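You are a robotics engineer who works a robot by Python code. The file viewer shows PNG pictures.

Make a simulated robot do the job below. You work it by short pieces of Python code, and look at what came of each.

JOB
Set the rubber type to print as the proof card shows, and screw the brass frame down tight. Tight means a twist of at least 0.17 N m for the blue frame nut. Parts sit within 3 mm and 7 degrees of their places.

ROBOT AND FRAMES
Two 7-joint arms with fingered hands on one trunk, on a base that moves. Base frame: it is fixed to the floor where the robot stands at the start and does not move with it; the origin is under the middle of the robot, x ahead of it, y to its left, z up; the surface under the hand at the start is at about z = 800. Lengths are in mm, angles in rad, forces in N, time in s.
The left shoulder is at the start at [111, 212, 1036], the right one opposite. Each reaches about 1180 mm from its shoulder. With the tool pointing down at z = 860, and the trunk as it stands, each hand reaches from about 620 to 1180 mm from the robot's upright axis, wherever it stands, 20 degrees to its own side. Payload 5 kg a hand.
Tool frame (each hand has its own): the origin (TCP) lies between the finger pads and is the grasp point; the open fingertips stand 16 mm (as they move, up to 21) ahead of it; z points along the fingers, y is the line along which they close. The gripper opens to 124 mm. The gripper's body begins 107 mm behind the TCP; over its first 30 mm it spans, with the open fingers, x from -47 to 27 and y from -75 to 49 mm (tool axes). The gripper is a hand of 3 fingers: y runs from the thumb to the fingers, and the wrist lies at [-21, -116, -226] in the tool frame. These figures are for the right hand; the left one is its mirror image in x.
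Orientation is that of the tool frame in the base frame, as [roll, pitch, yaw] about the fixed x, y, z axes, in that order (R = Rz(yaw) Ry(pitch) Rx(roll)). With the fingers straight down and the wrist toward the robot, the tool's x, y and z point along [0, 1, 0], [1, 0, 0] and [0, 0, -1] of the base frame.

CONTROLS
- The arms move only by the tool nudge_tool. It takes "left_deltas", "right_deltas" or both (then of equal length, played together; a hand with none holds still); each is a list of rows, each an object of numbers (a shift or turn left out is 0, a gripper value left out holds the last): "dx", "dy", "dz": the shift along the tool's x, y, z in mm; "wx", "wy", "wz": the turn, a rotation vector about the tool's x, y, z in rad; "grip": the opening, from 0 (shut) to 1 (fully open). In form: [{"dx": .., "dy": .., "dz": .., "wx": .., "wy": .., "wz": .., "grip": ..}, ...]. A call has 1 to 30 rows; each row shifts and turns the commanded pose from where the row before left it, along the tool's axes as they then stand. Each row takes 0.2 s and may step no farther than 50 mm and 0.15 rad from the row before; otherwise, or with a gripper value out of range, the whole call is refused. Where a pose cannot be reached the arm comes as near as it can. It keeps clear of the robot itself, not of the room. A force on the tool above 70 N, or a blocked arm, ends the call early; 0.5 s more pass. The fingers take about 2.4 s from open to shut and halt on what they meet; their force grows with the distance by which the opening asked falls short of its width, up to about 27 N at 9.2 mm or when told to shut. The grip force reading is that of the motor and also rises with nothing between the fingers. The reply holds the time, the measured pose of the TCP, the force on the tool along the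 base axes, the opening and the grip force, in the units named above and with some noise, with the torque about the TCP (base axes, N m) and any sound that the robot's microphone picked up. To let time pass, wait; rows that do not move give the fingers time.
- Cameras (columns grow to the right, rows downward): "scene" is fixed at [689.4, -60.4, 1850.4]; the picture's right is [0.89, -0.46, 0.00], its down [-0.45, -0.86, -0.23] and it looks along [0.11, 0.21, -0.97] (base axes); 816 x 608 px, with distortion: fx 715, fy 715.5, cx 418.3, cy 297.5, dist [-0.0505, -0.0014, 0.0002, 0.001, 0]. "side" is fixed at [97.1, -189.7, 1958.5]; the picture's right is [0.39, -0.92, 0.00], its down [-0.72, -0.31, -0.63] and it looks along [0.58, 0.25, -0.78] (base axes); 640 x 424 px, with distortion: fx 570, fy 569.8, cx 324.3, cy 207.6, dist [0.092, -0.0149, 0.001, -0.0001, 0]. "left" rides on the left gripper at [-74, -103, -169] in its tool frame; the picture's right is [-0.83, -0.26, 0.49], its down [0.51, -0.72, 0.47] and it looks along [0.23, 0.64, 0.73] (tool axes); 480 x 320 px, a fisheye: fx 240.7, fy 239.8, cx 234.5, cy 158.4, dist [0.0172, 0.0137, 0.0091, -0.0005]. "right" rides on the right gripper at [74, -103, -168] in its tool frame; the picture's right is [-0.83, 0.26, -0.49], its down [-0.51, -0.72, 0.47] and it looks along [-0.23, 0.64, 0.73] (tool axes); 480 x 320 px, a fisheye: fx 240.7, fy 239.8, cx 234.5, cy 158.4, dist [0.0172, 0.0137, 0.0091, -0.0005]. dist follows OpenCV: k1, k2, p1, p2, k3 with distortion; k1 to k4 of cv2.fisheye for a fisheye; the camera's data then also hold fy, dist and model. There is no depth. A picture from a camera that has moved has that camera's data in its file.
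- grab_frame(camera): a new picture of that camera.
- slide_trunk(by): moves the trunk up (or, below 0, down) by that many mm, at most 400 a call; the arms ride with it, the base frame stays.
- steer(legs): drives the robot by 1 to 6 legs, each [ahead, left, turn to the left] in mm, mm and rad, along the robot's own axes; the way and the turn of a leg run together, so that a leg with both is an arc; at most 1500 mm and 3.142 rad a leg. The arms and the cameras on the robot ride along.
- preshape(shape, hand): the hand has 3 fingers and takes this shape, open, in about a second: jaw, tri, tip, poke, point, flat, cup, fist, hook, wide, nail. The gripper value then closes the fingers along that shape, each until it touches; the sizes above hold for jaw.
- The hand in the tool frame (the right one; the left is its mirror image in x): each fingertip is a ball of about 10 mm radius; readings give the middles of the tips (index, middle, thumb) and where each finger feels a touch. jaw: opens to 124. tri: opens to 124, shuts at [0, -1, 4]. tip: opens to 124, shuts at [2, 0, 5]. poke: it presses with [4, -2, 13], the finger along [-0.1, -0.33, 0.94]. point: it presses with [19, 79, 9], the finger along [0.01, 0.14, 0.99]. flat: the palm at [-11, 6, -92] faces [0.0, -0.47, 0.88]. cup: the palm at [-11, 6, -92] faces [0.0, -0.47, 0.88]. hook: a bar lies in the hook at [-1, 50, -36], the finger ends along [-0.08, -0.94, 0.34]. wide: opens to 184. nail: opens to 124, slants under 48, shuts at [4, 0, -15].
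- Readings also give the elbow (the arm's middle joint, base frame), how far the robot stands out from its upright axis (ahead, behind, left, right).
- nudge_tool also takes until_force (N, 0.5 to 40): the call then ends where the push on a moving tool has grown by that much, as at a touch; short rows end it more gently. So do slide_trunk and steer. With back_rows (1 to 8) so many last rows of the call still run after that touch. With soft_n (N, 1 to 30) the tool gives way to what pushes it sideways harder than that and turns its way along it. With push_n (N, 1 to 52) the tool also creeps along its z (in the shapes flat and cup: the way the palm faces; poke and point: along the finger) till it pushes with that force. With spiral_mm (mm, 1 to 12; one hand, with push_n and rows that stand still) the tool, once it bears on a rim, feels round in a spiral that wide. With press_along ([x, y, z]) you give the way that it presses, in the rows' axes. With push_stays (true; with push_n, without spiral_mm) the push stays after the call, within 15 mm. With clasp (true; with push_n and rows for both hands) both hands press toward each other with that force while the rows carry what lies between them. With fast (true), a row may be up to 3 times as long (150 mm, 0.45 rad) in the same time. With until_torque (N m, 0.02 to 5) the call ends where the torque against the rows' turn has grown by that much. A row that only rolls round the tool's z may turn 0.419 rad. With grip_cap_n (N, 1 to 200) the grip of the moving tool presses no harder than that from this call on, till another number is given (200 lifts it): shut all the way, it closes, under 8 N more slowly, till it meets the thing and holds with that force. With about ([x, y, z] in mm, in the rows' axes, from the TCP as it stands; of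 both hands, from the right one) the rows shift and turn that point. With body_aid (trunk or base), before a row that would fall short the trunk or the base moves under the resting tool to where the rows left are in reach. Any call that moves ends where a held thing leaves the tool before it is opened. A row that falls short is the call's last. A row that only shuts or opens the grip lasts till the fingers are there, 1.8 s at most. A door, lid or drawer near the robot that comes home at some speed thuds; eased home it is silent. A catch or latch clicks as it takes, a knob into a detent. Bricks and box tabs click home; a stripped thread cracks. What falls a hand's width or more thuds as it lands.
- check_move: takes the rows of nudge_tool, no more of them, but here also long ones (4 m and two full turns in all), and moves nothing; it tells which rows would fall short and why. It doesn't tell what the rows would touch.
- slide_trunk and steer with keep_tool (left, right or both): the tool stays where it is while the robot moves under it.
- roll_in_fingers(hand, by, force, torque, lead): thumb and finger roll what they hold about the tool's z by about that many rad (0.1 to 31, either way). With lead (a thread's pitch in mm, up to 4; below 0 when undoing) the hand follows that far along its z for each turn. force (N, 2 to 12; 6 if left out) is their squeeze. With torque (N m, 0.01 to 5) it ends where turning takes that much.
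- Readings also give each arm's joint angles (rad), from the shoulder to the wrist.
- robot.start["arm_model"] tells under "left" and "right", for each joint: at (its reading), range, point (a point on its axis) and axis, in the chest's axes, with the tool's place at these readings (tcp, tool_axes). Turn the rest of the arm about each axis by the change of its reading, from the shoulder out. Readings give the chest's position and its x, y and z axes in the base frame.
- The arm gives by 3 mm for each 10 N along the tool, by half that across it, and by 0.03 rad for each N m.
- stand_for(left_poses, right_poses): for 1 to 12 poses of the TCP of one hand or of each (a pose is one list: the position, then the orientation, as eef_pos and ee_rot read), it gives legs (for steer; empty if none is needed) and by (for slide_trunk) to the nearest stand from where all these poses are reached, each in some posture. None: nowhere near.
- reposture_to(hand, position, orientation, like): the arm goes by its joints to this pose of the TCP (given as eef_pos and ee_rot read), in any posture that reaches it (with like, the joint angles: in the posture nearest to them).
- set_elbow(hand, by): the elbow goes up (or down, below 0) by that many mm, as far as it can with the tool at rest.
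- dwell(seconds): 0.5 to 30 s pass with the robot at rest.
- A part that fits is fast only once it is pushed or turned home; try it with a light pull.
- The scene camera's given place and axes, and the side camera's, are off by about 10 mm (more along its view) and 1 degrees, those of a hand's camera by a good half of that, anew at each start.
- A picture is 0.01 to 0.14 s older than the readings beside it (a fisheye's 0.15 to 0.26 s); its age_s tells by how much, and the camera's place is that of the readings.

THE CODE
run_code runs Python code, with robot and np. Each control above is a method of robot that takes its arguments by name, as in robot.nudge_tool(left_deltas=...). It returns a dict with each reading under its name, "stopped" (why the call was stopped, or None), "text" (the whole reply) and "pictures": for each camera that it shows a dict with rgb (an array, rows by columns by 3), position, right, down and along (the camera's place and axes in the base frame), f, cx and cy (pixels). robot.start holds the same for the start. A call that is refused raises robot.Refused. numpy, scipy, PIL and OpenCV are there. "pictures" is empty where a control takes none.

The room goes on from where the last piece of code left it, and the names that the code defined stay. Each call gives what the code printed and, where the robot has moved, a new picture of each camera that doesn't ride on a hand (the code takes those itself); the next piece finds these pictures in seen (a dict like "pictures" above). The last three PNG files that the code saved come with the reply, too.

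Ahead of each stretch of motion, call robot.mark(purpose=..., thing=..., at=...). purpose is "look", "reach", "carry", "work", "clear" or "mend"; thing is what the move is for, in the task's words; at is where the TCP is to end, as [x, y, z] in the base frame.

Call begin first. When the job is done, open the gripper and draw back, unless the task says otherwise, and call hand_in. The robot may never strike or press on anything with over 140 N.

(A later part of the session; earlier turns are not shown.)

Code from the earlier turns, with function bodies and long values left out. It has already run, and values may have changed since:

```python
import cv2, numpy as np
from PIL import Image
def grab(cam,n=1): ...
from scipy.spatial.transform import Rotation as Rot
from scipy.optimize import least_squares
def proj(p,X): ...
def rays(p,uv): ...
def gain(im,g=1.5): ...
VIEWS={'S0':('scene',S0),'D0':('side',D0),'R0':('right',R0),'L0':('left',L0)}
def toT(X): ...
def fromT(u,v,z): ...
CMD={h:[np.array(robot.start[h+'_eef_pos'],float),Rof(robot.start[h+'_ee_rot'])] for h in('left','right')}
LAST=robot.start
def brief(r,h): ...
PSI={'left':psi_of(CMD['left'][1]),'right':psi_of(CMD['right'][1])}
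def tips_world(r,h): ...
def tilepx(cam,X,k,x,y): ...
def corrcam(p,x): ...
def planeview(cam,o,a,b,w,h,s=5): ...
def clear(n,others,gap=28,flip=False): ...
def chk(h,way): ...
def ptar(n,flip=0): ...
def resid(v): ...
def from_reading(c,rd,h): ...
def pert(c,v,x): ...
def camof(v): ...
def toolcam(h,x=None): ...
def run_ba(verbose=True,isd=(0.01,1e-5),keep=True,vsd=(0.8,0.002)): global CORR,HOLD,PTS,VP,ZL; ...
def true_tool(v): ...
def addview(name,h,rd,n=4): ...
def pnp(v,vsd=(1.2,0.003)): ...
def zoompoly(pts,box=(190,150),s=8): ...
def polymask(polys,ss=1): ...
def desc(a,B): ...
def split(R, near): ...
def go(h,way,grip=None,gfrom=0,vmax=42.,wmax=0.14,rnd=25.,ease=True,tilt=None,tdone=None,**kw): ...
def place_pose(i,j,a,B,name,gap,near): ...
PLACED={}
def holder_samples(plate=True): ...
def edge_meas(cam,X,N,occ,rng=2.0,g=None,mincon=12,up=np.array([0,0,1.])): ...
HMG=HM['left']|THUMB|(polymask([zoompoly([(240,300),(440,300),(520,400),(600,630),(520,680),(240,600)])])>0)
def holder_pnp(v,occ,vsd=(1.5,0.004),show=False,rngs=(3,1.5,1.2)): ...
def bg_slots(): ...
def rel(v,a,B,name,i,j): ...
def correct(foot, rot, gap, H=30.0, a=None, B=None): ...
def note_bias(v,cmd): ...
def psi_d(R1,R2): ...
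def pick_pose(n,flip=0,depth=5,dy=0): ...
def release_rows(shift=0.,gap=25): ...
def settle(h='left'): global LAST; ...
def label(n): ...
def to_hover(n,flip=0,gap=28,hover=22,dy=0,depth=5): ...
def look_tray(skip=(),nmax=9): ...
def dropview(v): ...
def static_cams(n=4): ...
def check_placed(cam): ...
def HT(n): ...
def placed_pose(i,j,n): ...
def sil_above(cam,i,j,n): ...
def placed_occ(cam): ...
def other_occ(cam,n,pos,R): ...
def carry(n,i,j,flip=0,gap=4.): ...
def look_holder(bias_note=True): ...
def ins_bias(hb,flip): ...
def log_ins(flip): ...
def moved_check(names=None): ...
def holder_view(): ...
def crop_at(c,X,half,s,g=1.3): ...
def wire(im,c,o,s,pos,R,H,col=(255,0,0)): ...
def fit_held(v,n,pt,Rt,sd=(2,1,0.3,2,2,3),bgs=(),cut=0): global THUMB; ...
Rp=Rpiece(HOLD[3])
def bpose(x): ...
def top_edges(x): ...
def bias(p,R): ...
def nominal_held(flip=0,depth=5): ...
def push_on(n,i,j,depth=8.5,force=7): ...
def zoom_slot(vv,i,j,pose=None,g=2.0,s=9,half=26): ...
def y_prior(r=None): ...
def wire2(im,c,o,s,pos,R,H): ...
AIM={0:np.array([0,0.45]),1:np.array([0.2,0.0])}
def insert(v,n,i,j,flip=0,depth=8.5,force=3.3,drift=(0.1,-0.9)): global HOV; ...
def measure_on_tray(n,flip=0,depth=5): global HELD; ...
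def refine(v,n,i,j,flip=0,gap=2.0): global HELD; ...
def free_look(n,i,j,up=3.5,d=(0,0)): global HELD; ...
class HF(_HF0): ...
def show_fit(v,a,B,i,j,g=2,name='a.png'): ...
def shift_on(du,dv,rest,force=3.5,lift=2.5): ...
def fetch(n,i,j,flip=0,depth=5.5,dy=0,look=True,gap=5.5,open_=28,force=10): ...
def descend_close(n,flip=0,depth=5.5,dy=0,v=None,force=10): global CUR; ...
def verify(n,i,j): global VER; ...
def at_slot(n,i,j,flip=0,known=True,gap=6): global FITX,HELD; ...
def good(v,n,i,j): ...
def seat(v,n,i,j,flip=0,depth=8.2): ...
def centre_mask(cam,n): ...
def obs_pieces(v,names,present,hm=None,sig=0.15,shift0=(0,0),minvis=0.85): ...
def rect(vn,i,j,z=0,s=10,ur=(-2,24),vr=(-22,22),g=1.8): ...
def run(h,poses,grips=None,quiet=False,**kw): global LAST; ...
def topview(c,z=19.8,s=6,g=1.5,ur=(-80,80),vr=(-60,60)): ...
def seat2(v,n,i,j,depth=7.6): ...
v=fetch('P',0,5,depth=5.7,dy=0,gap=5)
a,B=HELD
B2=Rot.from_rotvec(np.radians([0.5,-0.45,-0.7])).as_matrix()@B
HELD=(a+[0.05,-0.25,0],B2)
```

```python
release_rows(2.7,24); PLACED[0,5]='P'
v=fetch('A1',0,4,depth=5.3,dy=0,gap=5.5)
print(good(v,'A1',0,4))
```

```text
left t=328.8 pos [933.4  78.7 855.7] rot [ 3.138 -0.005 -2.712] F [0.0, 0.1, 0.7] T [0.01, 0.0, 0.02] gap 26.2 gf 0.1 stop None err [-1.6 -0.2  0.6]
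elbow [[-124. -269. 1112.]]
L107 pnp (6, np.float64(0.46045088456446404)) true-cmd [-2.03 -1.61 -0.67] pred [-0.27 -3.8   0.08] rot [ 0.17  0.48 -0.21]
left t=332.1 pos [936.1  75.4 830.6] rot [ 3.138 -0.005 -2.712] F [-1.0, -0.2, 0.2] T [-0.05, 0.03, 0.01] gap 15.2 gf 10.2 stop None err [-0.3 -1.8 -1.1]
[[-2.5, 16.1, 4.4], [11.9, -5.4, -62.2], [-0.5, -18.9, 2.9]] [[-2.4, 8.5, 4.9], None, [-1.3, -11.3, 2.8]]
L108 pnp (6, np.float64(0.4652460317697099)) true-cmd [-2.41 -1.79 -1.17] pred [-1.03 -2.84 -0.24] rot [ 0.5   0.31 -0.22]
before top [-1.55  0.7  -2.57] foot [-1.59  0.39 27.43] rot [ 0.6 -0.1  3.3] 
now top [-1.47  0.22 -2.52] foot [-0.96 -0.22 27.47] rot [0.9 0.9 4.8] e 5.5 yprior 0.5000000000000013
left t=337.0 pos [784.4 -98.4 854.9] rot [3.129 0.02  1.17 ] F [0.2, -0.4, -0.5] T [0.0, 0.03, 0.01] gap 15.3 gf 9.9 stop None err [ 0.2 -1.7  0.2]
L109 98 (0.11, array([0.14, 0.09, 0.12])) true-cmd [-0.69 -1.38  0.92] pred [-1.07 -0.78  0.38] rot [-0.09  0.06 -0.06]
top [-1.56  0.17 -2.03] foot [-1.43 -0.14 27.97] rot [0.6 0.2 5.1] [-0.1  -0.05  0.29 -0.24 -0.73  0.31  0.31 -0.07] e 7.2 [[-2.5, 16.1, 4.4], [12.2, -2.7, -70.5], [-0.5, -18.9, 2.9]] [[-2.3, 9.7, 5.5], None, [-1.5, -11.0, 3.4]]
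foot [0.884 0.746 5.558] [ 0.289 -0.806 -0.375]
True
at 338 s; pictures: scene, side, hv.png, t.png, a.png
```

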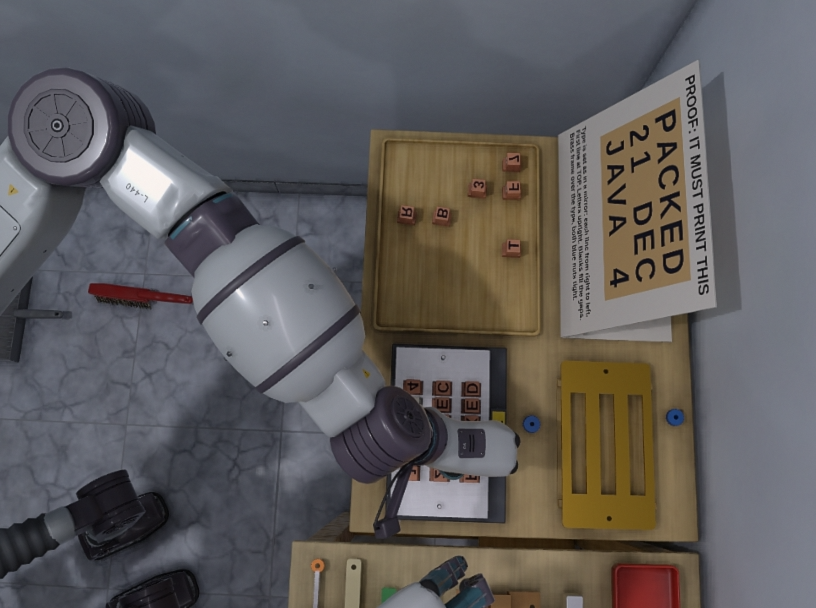

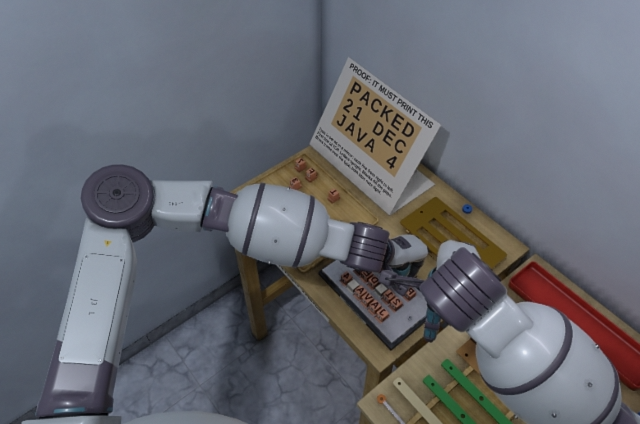

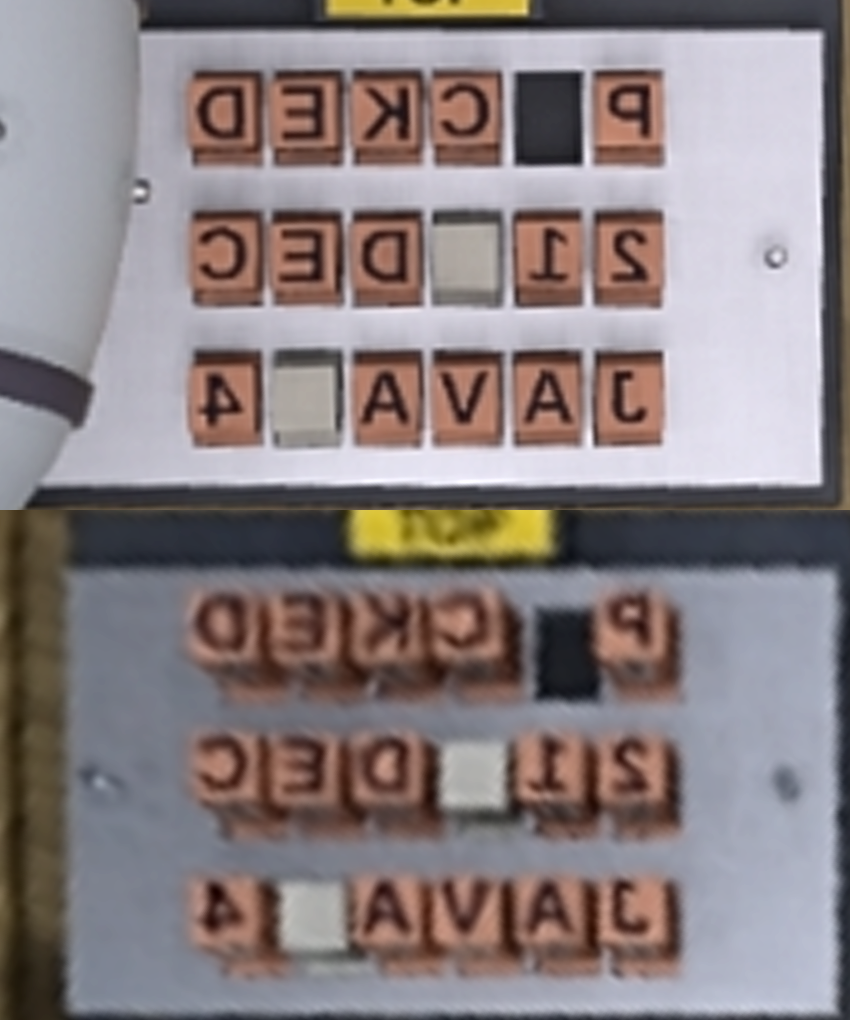

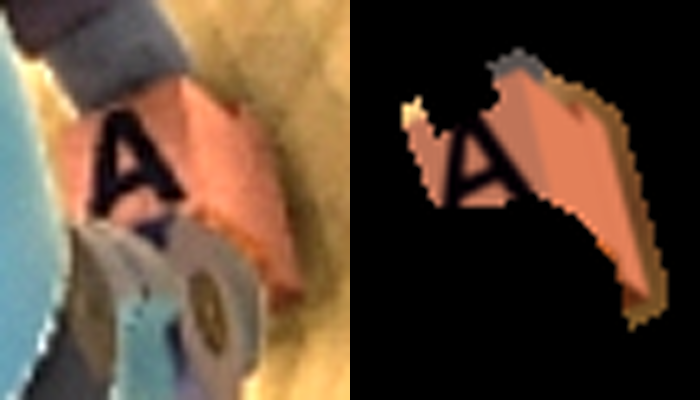

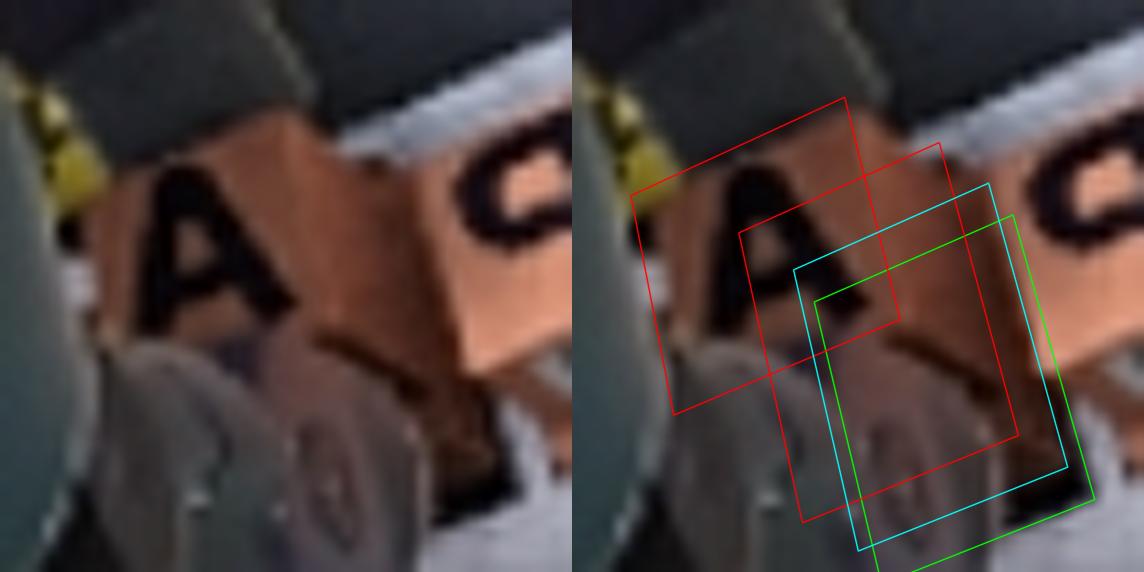

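```python
AIM[0]=np.array([-0.6,0.5])
ok=seat2(v,'A1',0,4,depth=7.6)
```

```text
left t=339.8 pos [783.5 -96.3 842.6] rot [3.128 0.012 1.17 ] F [-0.1, -0.2, 0.4] T [-0.03, -0.02, 0.02] gap 15.2 gf 10.1 stop None err [-0.9 -0.8  0.8]
L110 99 (0.15, array([0.1 , 0.07, 0.11])) true-cmd [-1.5  -0.79  0.48] pred [-1.01 -0.87  0.46] rot [-0.24 -0.13 -0.28]
in hand [-0.8  0.3  1.2 -0.3  1.5 -0.9] e 7.2 foot [-0.7 -0.7 -7.7] [-0.7 -0.2 -8.9] [0.5 1.3 0.6] F [ 0.4  0.9 -0.4]
seated True hb [-0.69 -1.38] pred [-0.4  -1.49] [[-2.5, 16.1, 4.4], [12.2, -2.7, -71.2], [-0.8, -18.4, 3.1]]
at 340 s; pictures: scene, side, v.png, a.png
```

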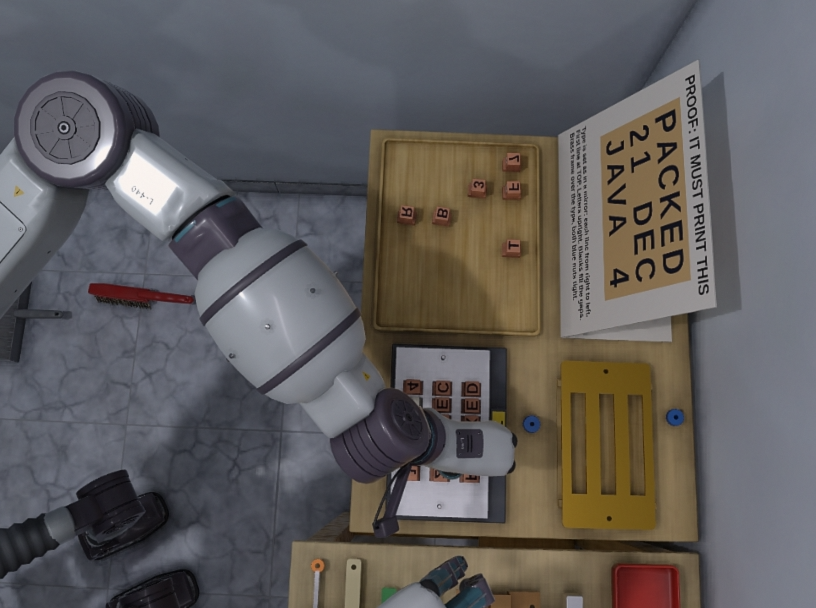

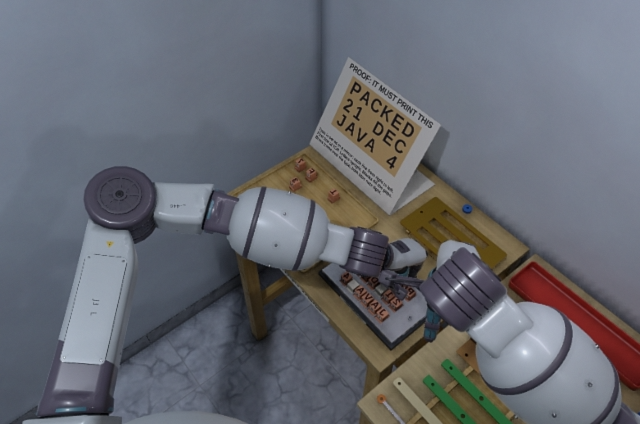

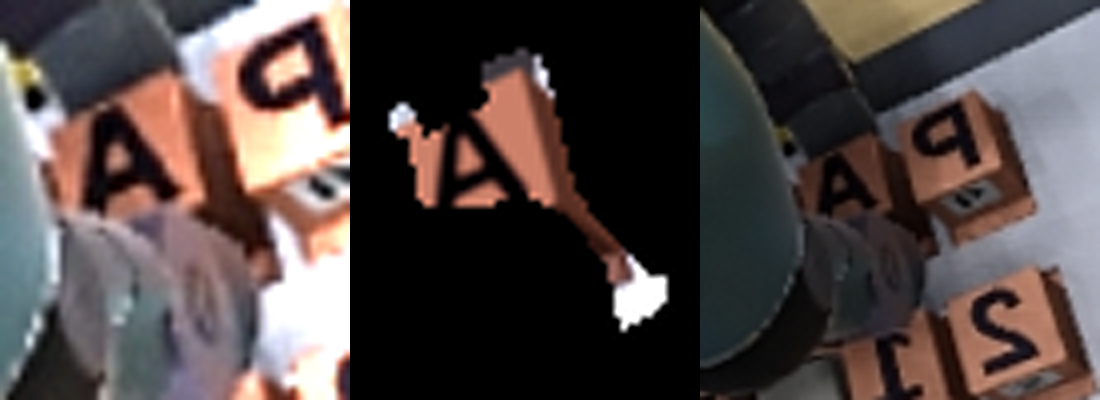

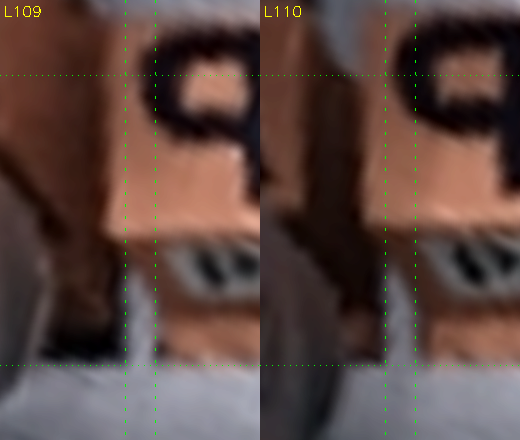

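```python
SC=static_cams(6)
def orthoT(c,u0,u1,v0,v1,z,s=4,g=1.5):
    us=np.arange(u0,u1,1/s)+.5/s; vs=np.arange(v1,v0,-1/s)-.5/s
    U,V=np.meshgrid(us,vs); P=np.r_[HOLD[:2],0]+np.stack([U,V,np.full_like(U,z)],-1).reshape(-1,3)@Rp.T
    q=proj(c,P).reshape(*U.shape,2).astype(np.float32)
    return gain(cv2.remap(c['rgb'],q[...,0],q[...,1],cv2.INTER_CUBIC),g).copy()
ims=[orthoT(c,-130,150,110,370,817.8,2.6) for c in (SC[0],camof('L110'),camof('L96'),camof('L108'))]
Image.fromarray(np.vstack([np.hstack(ims[:2]),np.hstack(ims[2:])])).save('a.png')
Image.fromarray(cv2.resize(gain(VIEWS['L110'][1]['rgb'],1.3),None,fx=3,fy=3,interpolation=cv2.INTER_CUBIC)).save('b.png')
Image.fromarray(cv2.resize(gain(SC[2]['rgb'],1.3),None,fx=3,fy=3,interpolation=cv2.INTER_CUBIC)).save('c.png')
```

```text
at 340 s; pictures: a.png, b.png, c.png
```

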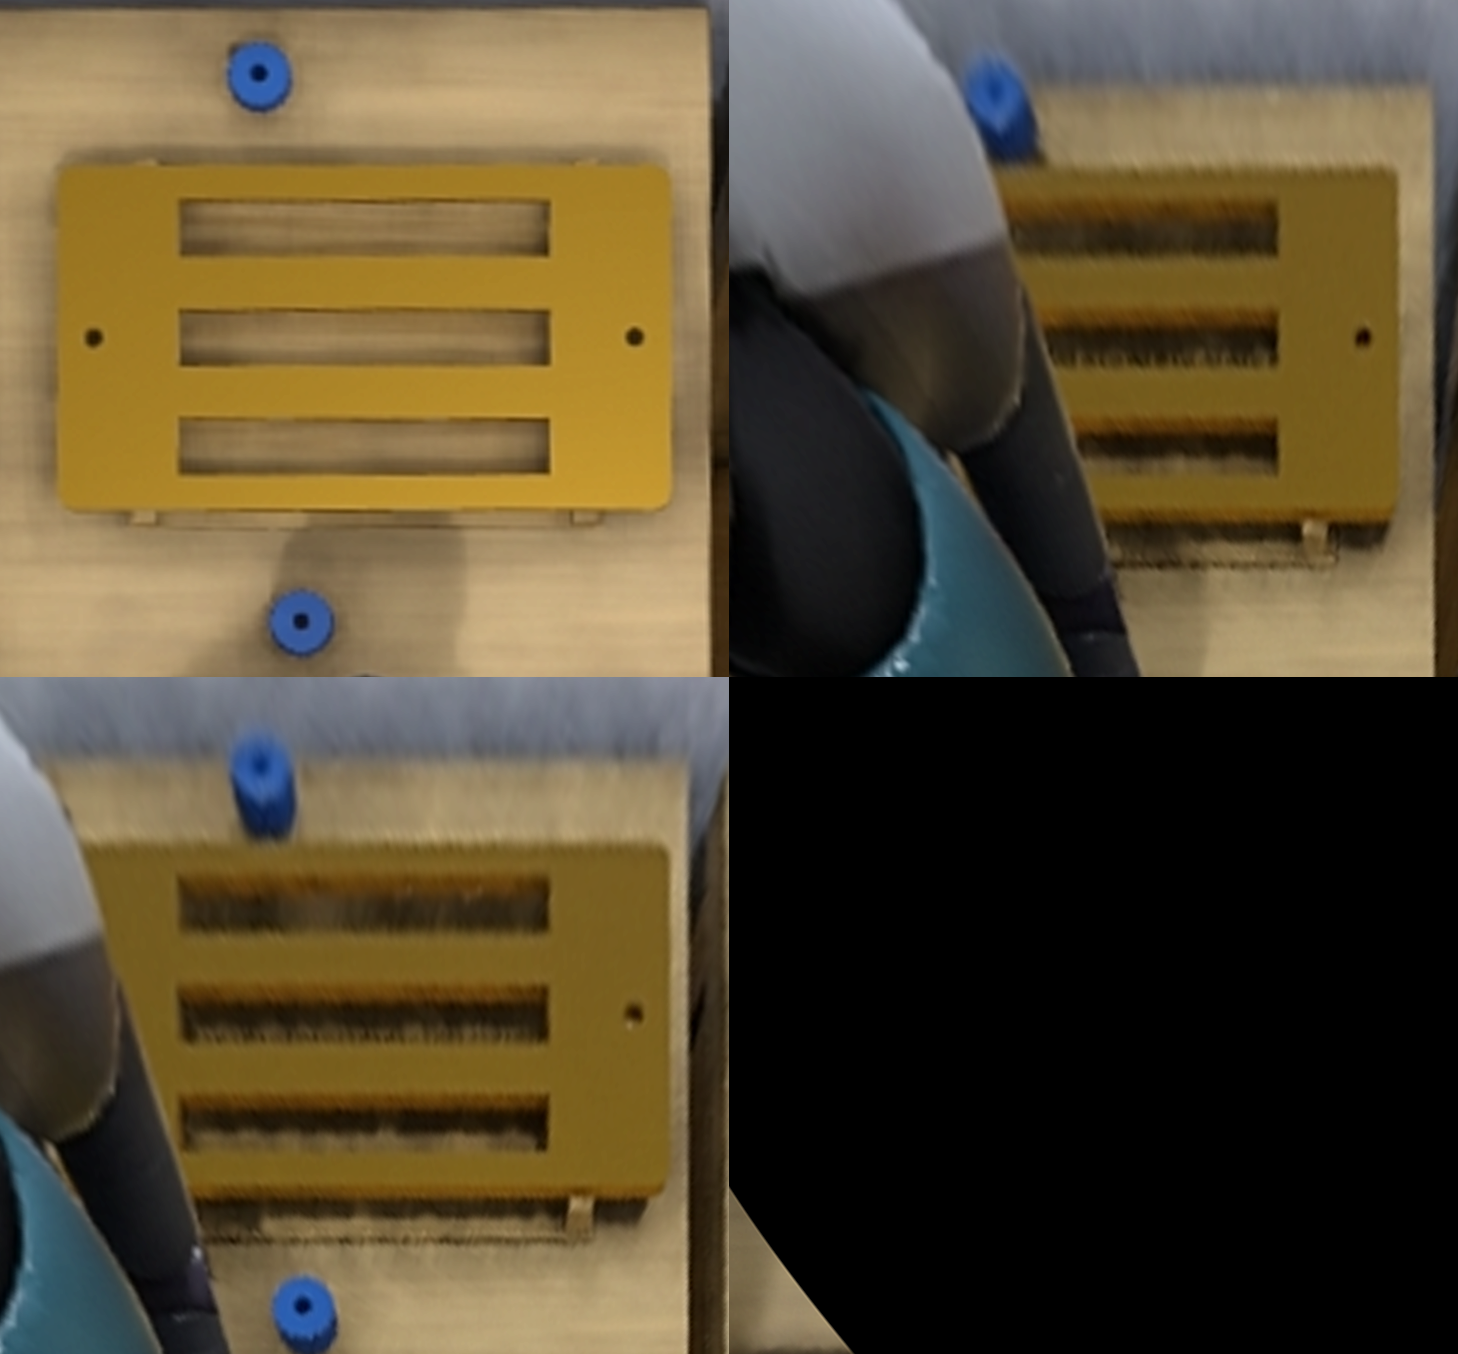

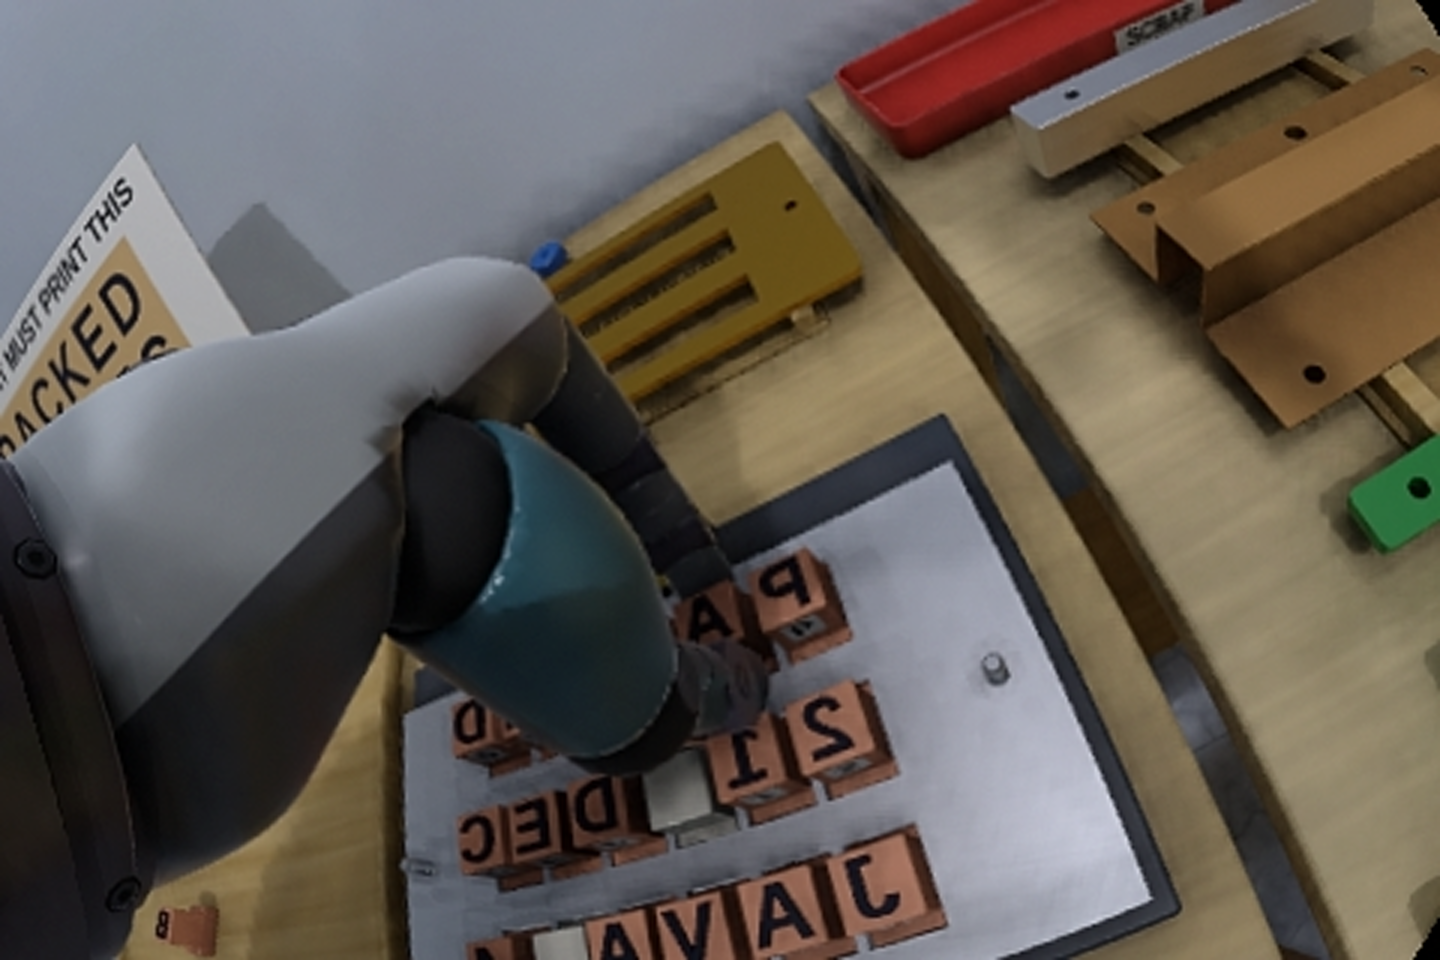

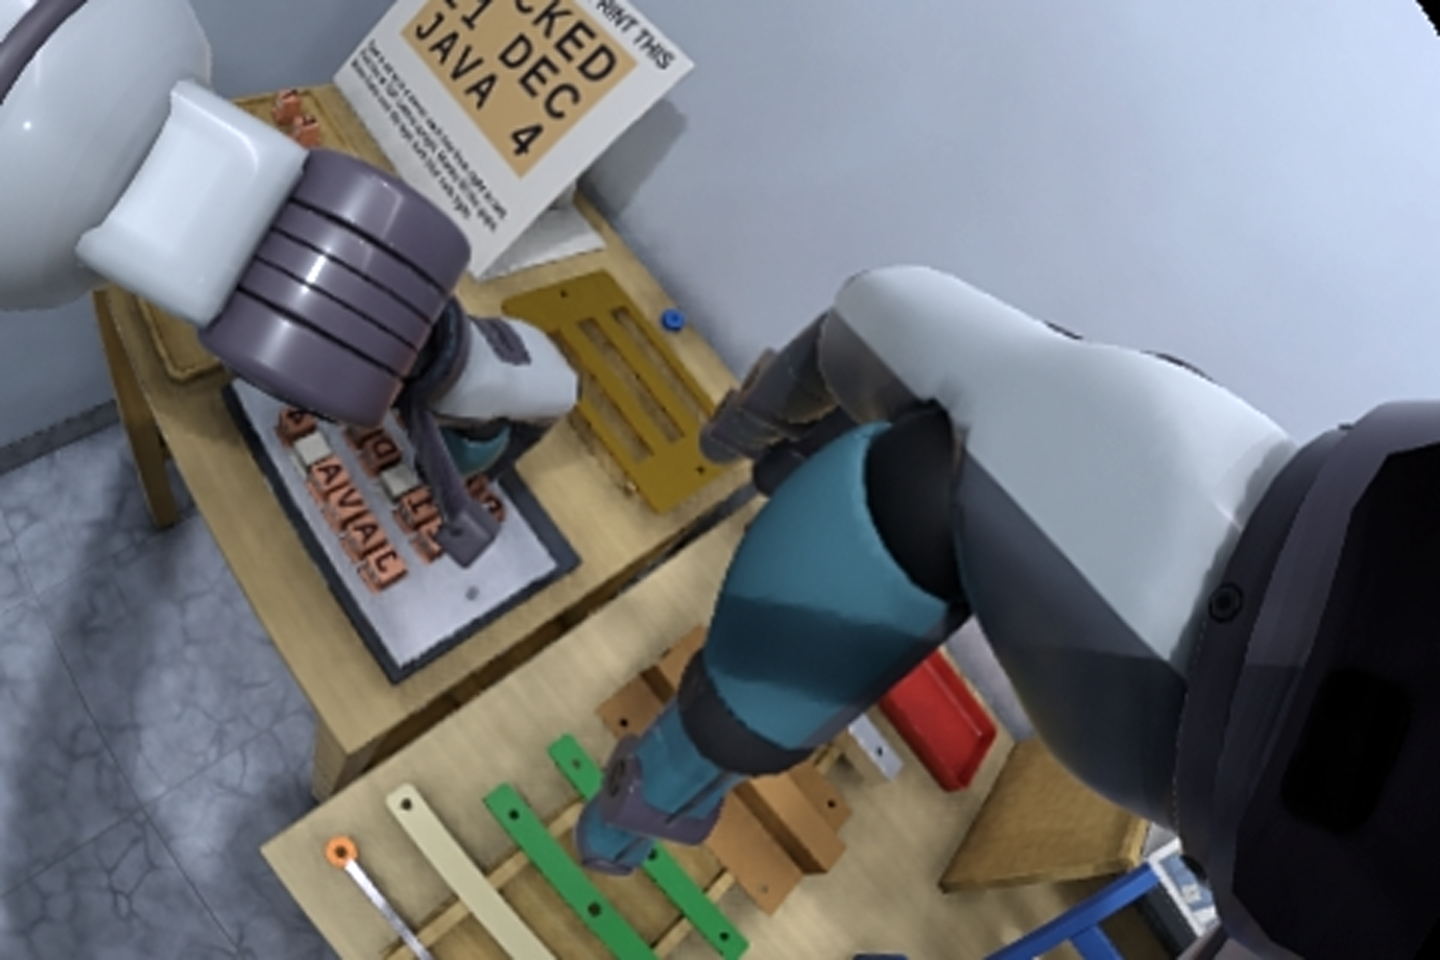

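```python
s_,d_,r_=SC
Image.fromarray(np.hstack([cv2.resize(gain(s_['rgb'][0:160,600:816],2.0),None,fx=3,fy=3,interpolation=cv2.INTER_CUBIC),cv2.resize(gain(d_['rgb'][0:160,230:446],2.0),None,fx=3,fy=3,interpolation=cv2.INTER_CUBIC)])).save('a.png')
# studs: side-on rectification in vertical planes
def vplane(c,u,v,s=14,w=14,z0=-6,z1=26,g=1.3):
    X=fromT(u,v,HOLD[2]); d=X-c['position']; d[2]=0; d/=np.linalg.norm(d); rt=np.array([d[1],-d[0],0])
    a=np.arange(-w,w,1/s); z=np.arange(z1,z0,-1/s); A,Z=np.meshgrid(a,z)
    q=proj(c,X+A.reshape(-1,1)*rt+Z.reshape(-1,1)*[0,0,1]).reshape(*A.shape,2).astype(np.float32)
    im=gain(cv2.remap(c['rgb'],q[...,0],q[...,1],cv2.INTER_CUBIC),g).copy()
    for zz in range(0,int(z1),5): im[int((z1-zz)*s),:25]=(0,255,0)
    im[::8,int(w*s)]=(0,255,0)
    return im
Image.fromarray(np.vstack([np.hstack([vplane(camof(k),104,0,w=10) for k in ('L97','L96','L82','L102')]),np.hstack([vplane(camof(k),-104,0,w=10) for k in ('L110','L106','L102','L96')])])).save('b.png')
Image.fromarray(np.vstack([orthoT(camof(k),-40,140,50,110,HOLD[2],6,1.6) for k in ('L97','L96')]+[orthoT(s_,-40,140,50,110,HOLD[2],6,1.6)])).save('c.png')
```

```text
at 340 s; pictures: a.png, b.png, c.png
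```

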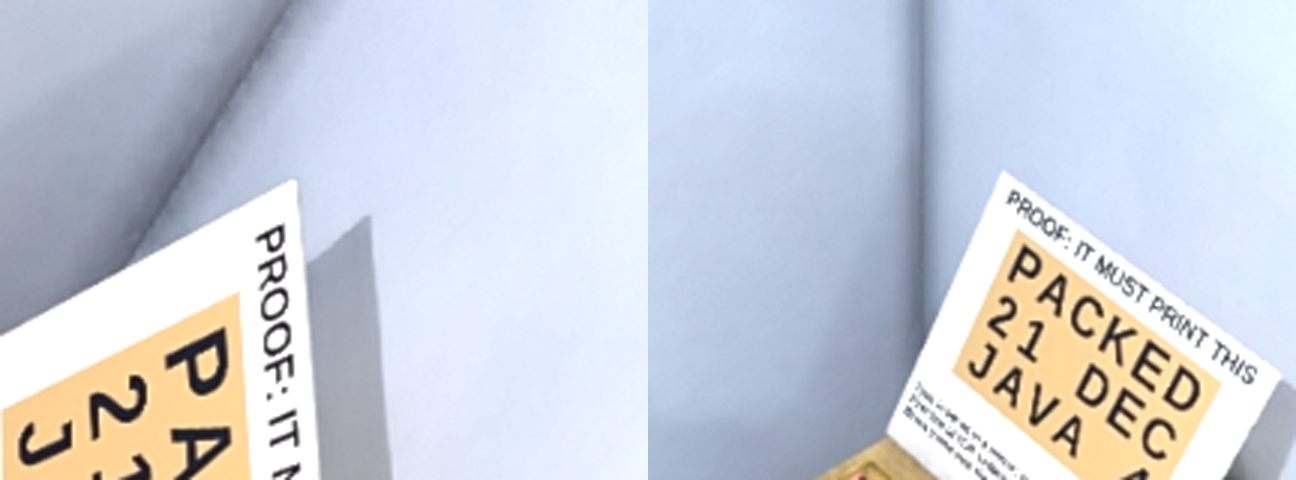

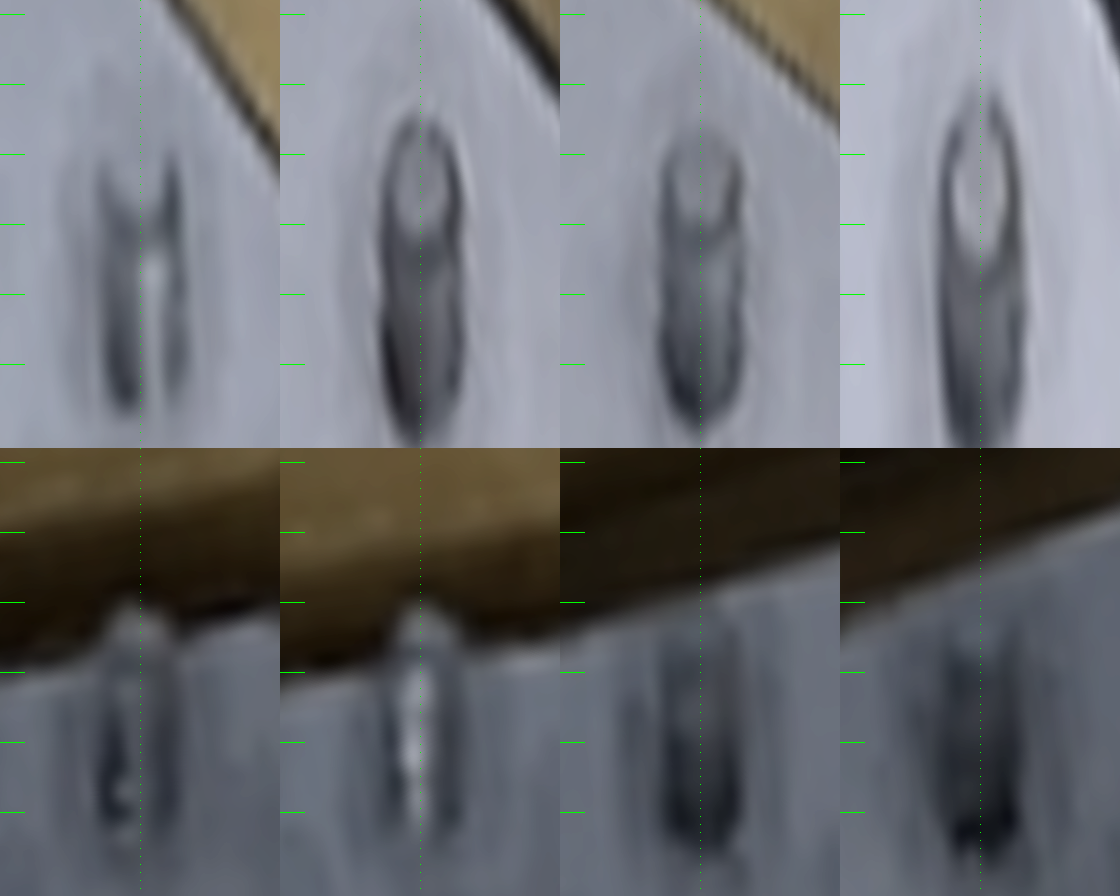

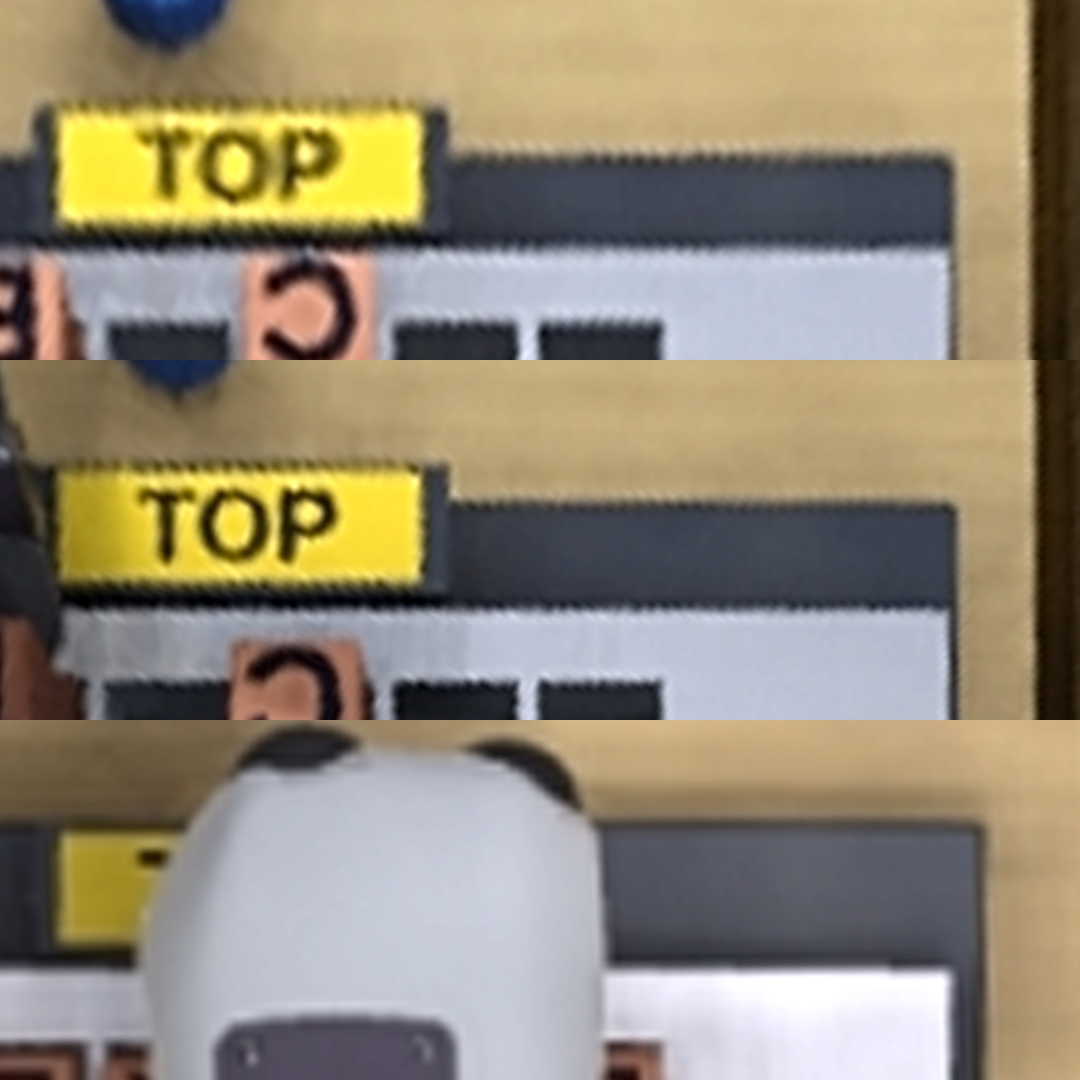

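```python
def vline(c,pts):
    r=rays(c,np.array(pts,float)); d=r[:,:2]/np.linalg.norm(r[:,:2],axis=1)[:,None]; return c['position'][:2],d
o1,d1=vline(s_,[[696,0],[668,43],[644,86]]); o2,d2=vline(d_,[[321.2,5],[321.2,60],[321.5,105]])
for a in d1:
    for b in d2[1:2]:
        t=np.linalg.solve(np.c_[a,-b],o2-o1); print(toT(np.r_[o1+t[0]*a,0]).round(0))
for o,d in((o1,d1),(o2,d2)):
    O=toT(np.r_[o,0])[0]; print('cam',O.round(0))
    for a in d:
        D=Rp[:2,:2].T@a; print('  v at u=-655:',(O[1]+(-655-O[0])/D[0]*D[1]).round(0))
print(LAST['left_joint_angles'] if 'left_joint_angles' in LAST else [k for k in LAST])
for k in LAST:
    if k not in('text','pictures'): print(k,LAST[k])
```

```text
[[-653.  368.    0.]]
[[-646.  363.    0.]]
[[-673.  385.    0.]]
cam [ 48. -54.   0.]
  v at u=-655: 370.0
  v at u=-655: 368.0
  v at u=-655: 374.0
cam [ 437. -525.    0.]
  v at u=-655: 370.0
  v at u=-655: 370.0
  v at u=-655: 372.0
['stopped', 'text', 't', 'left_eef_pos', 'left_ee_rot', 'left_contact_force', 'left_mean force', 'left_torque', 'left_finger_gap', 'left_finger_force', 'left_shape', 'left_fingertips', 'left_touch', 'left_joint angles', 'left_elbow', 'right_eef_pos', 'right_ee_rot', 'right_contact_force', 'right_mean force', 'right_torque', 'right_finger_gap', 'right_finger_force', 'right_shape', 'right_fingertips', 'right_joint angles', 'right_elbow', 'trunk travel left (down, up)', 'robot x, y, heading', 'stands out', 'chest position', 'chest axes', 'pictures']
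stopped None
t 340.3
left_eef_pos [783.5, -96.3, 842.6]
left_ee_rot [3.128, 0.012, 1.17]
left_contact_force [0.6, -0.8, -0.4]
left_mean force [0.4, -0.19, -0.4]
left_torque [-0.01, -0.02, 0.02]
left_finger_gap 15.2
left_finger_force 10.1
left_shape tip
left_fingertips [[-2.5, 16.1, 4.4], [12.2, -2.7, -71.2], [-0.8, -18.4, 3.1]]
left_touch [[-1.2, 9.7, 5.5], None, [-2.5, -10.3, 4.4]]
left_joint angles [2.567, 0.426, -1.899, 1.82, 1.192, -0.97, 1.185]
left_elbow [540.1, 378.5, 1164.2]
right_eef_pos [628.3, -190.3, 1093.2]
right_ee_rot [3.141, 0.0, 1.57]
right_contact_force [-0.1, -0.3, -0.1]
right_mean force [0.06, 0.25, -0.02]
right_torque [0.0, 0.01, 0.01]
right_finger_gap 123.8
right_finger_force 0.1
right_shape jaw
right_fingertips [[8.4, 70.4, 4.1], [-16.4, 72.1, 5.6], [0.4, -71.7, 2.2]]
right_joint angles [2.201, 0.85, -0.77, 2.176, -1.817, 2.005, -2.051]
right_elbow [446.9, -555.6, 1047.2]
trunk travel left (down, up) [-226.0, 337.0]
robot x, y, heading [-0.4, 0.5, 0.002]
stands out [842.0, 302.0, 460.0, 647.0]
chest position [94.7, -1.1, 1048.0]
chest axes [[0.7806, 0.0, -0.625], [0.0, 1.0, 0.0], [0.625, 0.0, 0.7806]]
at 340 s; pictures: none, as the robot has not moved
```

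```python
FD=dict(L=118.,W=66.,wl=71.2,ww=10.75,t=4.,pitch=42.)
def frame_samples(FD,step=4.):
    X=[];N=[];K=[]
    def seg(a,b,n,k):
        a,b=np.array(a,float),np.array(b,float); m=max(2,int(np.linalg.norm(b-a)/step))
        for t in (np.arange(m)+.5)/m: X.append(np.r_[a+(b-a)*t,0]); N.append(np.r_[n,0.]); K.append(k)
    L,W,wl,ww=FD['L'],FD['W'],FD['wl'],FD['ww']
    seg((-L+8,W),(L-8,W),(0,1),'far'); seg((-L+8,-W),(L-8,-W),(0,-1),'near'); seg((L,-W+8),(L,W-8),(1,0),'right'); seg((-L,-W+8),(-L,W-8),(-1,0),'left')
    for c in(-FD['pitch'],0,FD['pitch']):
        seg((-wl+4,c+ww),(wl-4,c+ww),(0,-1),'wfar'); seg((-wl+4,c-ww),(wl-4,c-ww),(0,1),'wnear')
        seg((wl,c-ww+3),(wl,c+ww-7),(-1,0),'wright'); seg((-wl,c-ww+3),(-wl,c+ww-7),(1,0),'wleft')
    return np.array(X),np.array(N),np.array(K)
def brassy(c):
    f=cv2.GaussianBlur(c['rgbf'],(0,0),0.5); return -400*(f[...,1]-f[...,2])/(f.sum(2)+25)
def frame_pts(c,p,R,FD,top_only=False):
    X,N,K=frame_samples(FD); cl=R.T@(c['position']-p); vis=((cl-X)*N).sum(1)>0
    X=X.copy(); X[vis,2]=-FD['t']
    return p+X@R.T,N@R.T,K,vis
def frame_fit(c,p,R,FD,occ=None,sd=(3,3,1.5,.02,.02,.03),rngs=(3,2,1.3),g=None,mincon=8,skip=()):
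    g=brassy(c) if g is None else g; x=np.zeros(6); sd=np.array(sd,float)
    pose=lambda x:(p+R@x[:3],R@Rot.from_rotvec(x[3:]).as_matrix())
    for rng in rngs:
        X,N,K,vis=frame_pts(c,*pose(x),FD); ok,U,n,d,sc=edge_meas(c,X,N,occ,rng,g,mincon,up=pose(x)[1][:,2]); ok&=~np.isin(K,skip)
        Xl=(X-pose(x)[0])@pose(x)[1]
        f=lambda y:np.r_[((proj(c,pose(y)[0]+Xl[ok]@pose(y)[1].T)-U[ok])*n[ok]).sum(1)/0.3,y/sd]
        r=least_squares(f,x,loss='soft_l1',x_scale=sd); x=r.x
    e=r.fun[:-6]*0.3; info={str(k):(int((K[ok]==k).sum()),round(float(np.median((-e/sc[ok])[K[ok]==k])),2)) for k in sorted(set(K[ok]))}
    return *pose(x),info,round(float(np.sqrt(np.mean(e**2))),2),np.sqrt(np.diag(np.linalg.inv(r.jac.T@r.jac)))
def fdesc(p,R): return '%s rot %s'%(toT(p)[0].round(2),np.degrees(Rot.from_matrix(Rp.T@R).as_rotvec()).round(2))
F0=(fromT(10,240,817.8),Rp.copy())
for nm,c,occ in [('scene',s_,None)]+[(k,camof(k),HMG) for k in('L97','L98','L96','L82','L102')]:
    p,R,info,e,sd=frame_fit(c,*F0,FD,occ,sd=(3,3,0.3,.001,.001,.03)); print(nm,fdesc(p,R),e,info)
```

```text
scene [ 10.24 240.   818.99] rot [ 0.02 -0.   -0.08] 0.51 {'far': (55, 0.12), 'left': (29, -0.13), 'near': (55, 0.65), 'right': (29, -0.16), 'wfar': (99, 0.25), 'wleft': (1, 1.16), 'wnear': (87, 1.17), 'wright': (1, 1.43)}
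L97 [ 10.45 239.07 815.9 ] rot [ 0.61 -0.    0.28] 0.37 {'far': (52, 0.59), 'left': (21, -0.09), 'near': (47, -0.36), 'right': (29, -0.09), 'wfar': (99, -0.02), 'wnear': (77, -1.74), 'wright': (2, 0.78)}
L98 [ 10.39 239.16 816.05] rot [0.68 0.01 0.31] 0.4 {'far': (54, 0.56), 'left': (18, -0.18), 'near': (49, -0.43), 'right': (29, 0.0), 'wfar': (98, 0.09), 'wnear': (82, -1.82), 'wright': (3, 0.89)}
L96 [  8.46 235.66 819.7 ] rot [0.07 0.01 0.05] 0.44 {'far': (51, 0.13), 'near': (37, -0.02), 'right': (29, 0.05), 'wfar': (99, 0.59), 'wnear': (21, 1.77), 'wright': (3, 0.83)}
L82 [  8.87 236.5  818.05] rot [-0.01 -0.    0.15] 0.46 {'far': (53, 0.32), 'near': (44, -0.17), 'right': (29, 0.05), 'wfar': (97, 0.44), 'wleft': (2, -1.81), 'wnear': (39, -1.59), 'wright': (3, 0.95)}
L102 [  8.82 236.16 819.  ] rot [0.01 0.06 0.08] 0.51 {'far': (46, -0.08), 'near': (34, 0.05), 'right': (29, 0.05), 'wfar': (87, 0.76), 'wnear': (30, 1.8), 'wright': (4, 1.08)}
at 340 s; pictures: none, as the robot has not moved
```

```python
release_rows(2.4,24); PLACED[0,4]='A1'
PS0=HOLD[3]; PS0+=2*np.pi*round((PSI['left']-PS0)/(2*np.pi)); print(PSI['left'],PS0)
c=CMD['left'][0]; w1=fromT(12,85,900)
robot.mark(purpose='reach',thing='brass frame',at=[float(x) for x in fromT(11.7,240,821)])
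way=[(np.r_[c[:2],880],PSI['left']),(w1,PS0)]
print(chk('left',way+[(fromT(11.7,240,860),PS0),(fromT(11.7,240,820),PS0)]))
go('left',way,rnd=14,tdone=(0.4,1))
r=robot.preshape(shape='wide',hand='left'); LAST=r; print(brief(r,'left'),r['left_fingertips'])
c=grab('left',2); c=grab('left',4); Image.fromarray(cv2.resize(gain(c['rgb'],1.3),None,fx=3,fy=3,interpolation=cv2.INTER_CUBIC)).save('a.png')
```

```text
-0.3995858901734377 -0.4828810558227244
every row is in reach
left fingertips at the last pose, as now bent (base frame): [[985.0, -182.0, 814.0], [972.0, -159.0, 891.0], [949.0, -162.0, 816.0]]
left t=342.6 pos [ 831.5 -100.3  899.3] rot [-3.139  0.002  1.094] F [0.1, -0.1, 0.1] T [0.0, 0.01, 0.03] gap 23.5 gf 0.1 stop None err [-0.5 -2.7 -0.7]
left t=343.5 pos [ 831.4 -100.4  899.3] rot [-3.141  0.002  1.094] F [-0.3, 0.7, -0.8] T [0.01, -0.02, -0.02] gap 175.3 gf 0.2 stop None [[-7.2, 98.9, -17.3], [15.7, 94.2, -14.1], [1.8, -102.2, -17.6]]
at 344 s; pictures: scene, side, a.png
```

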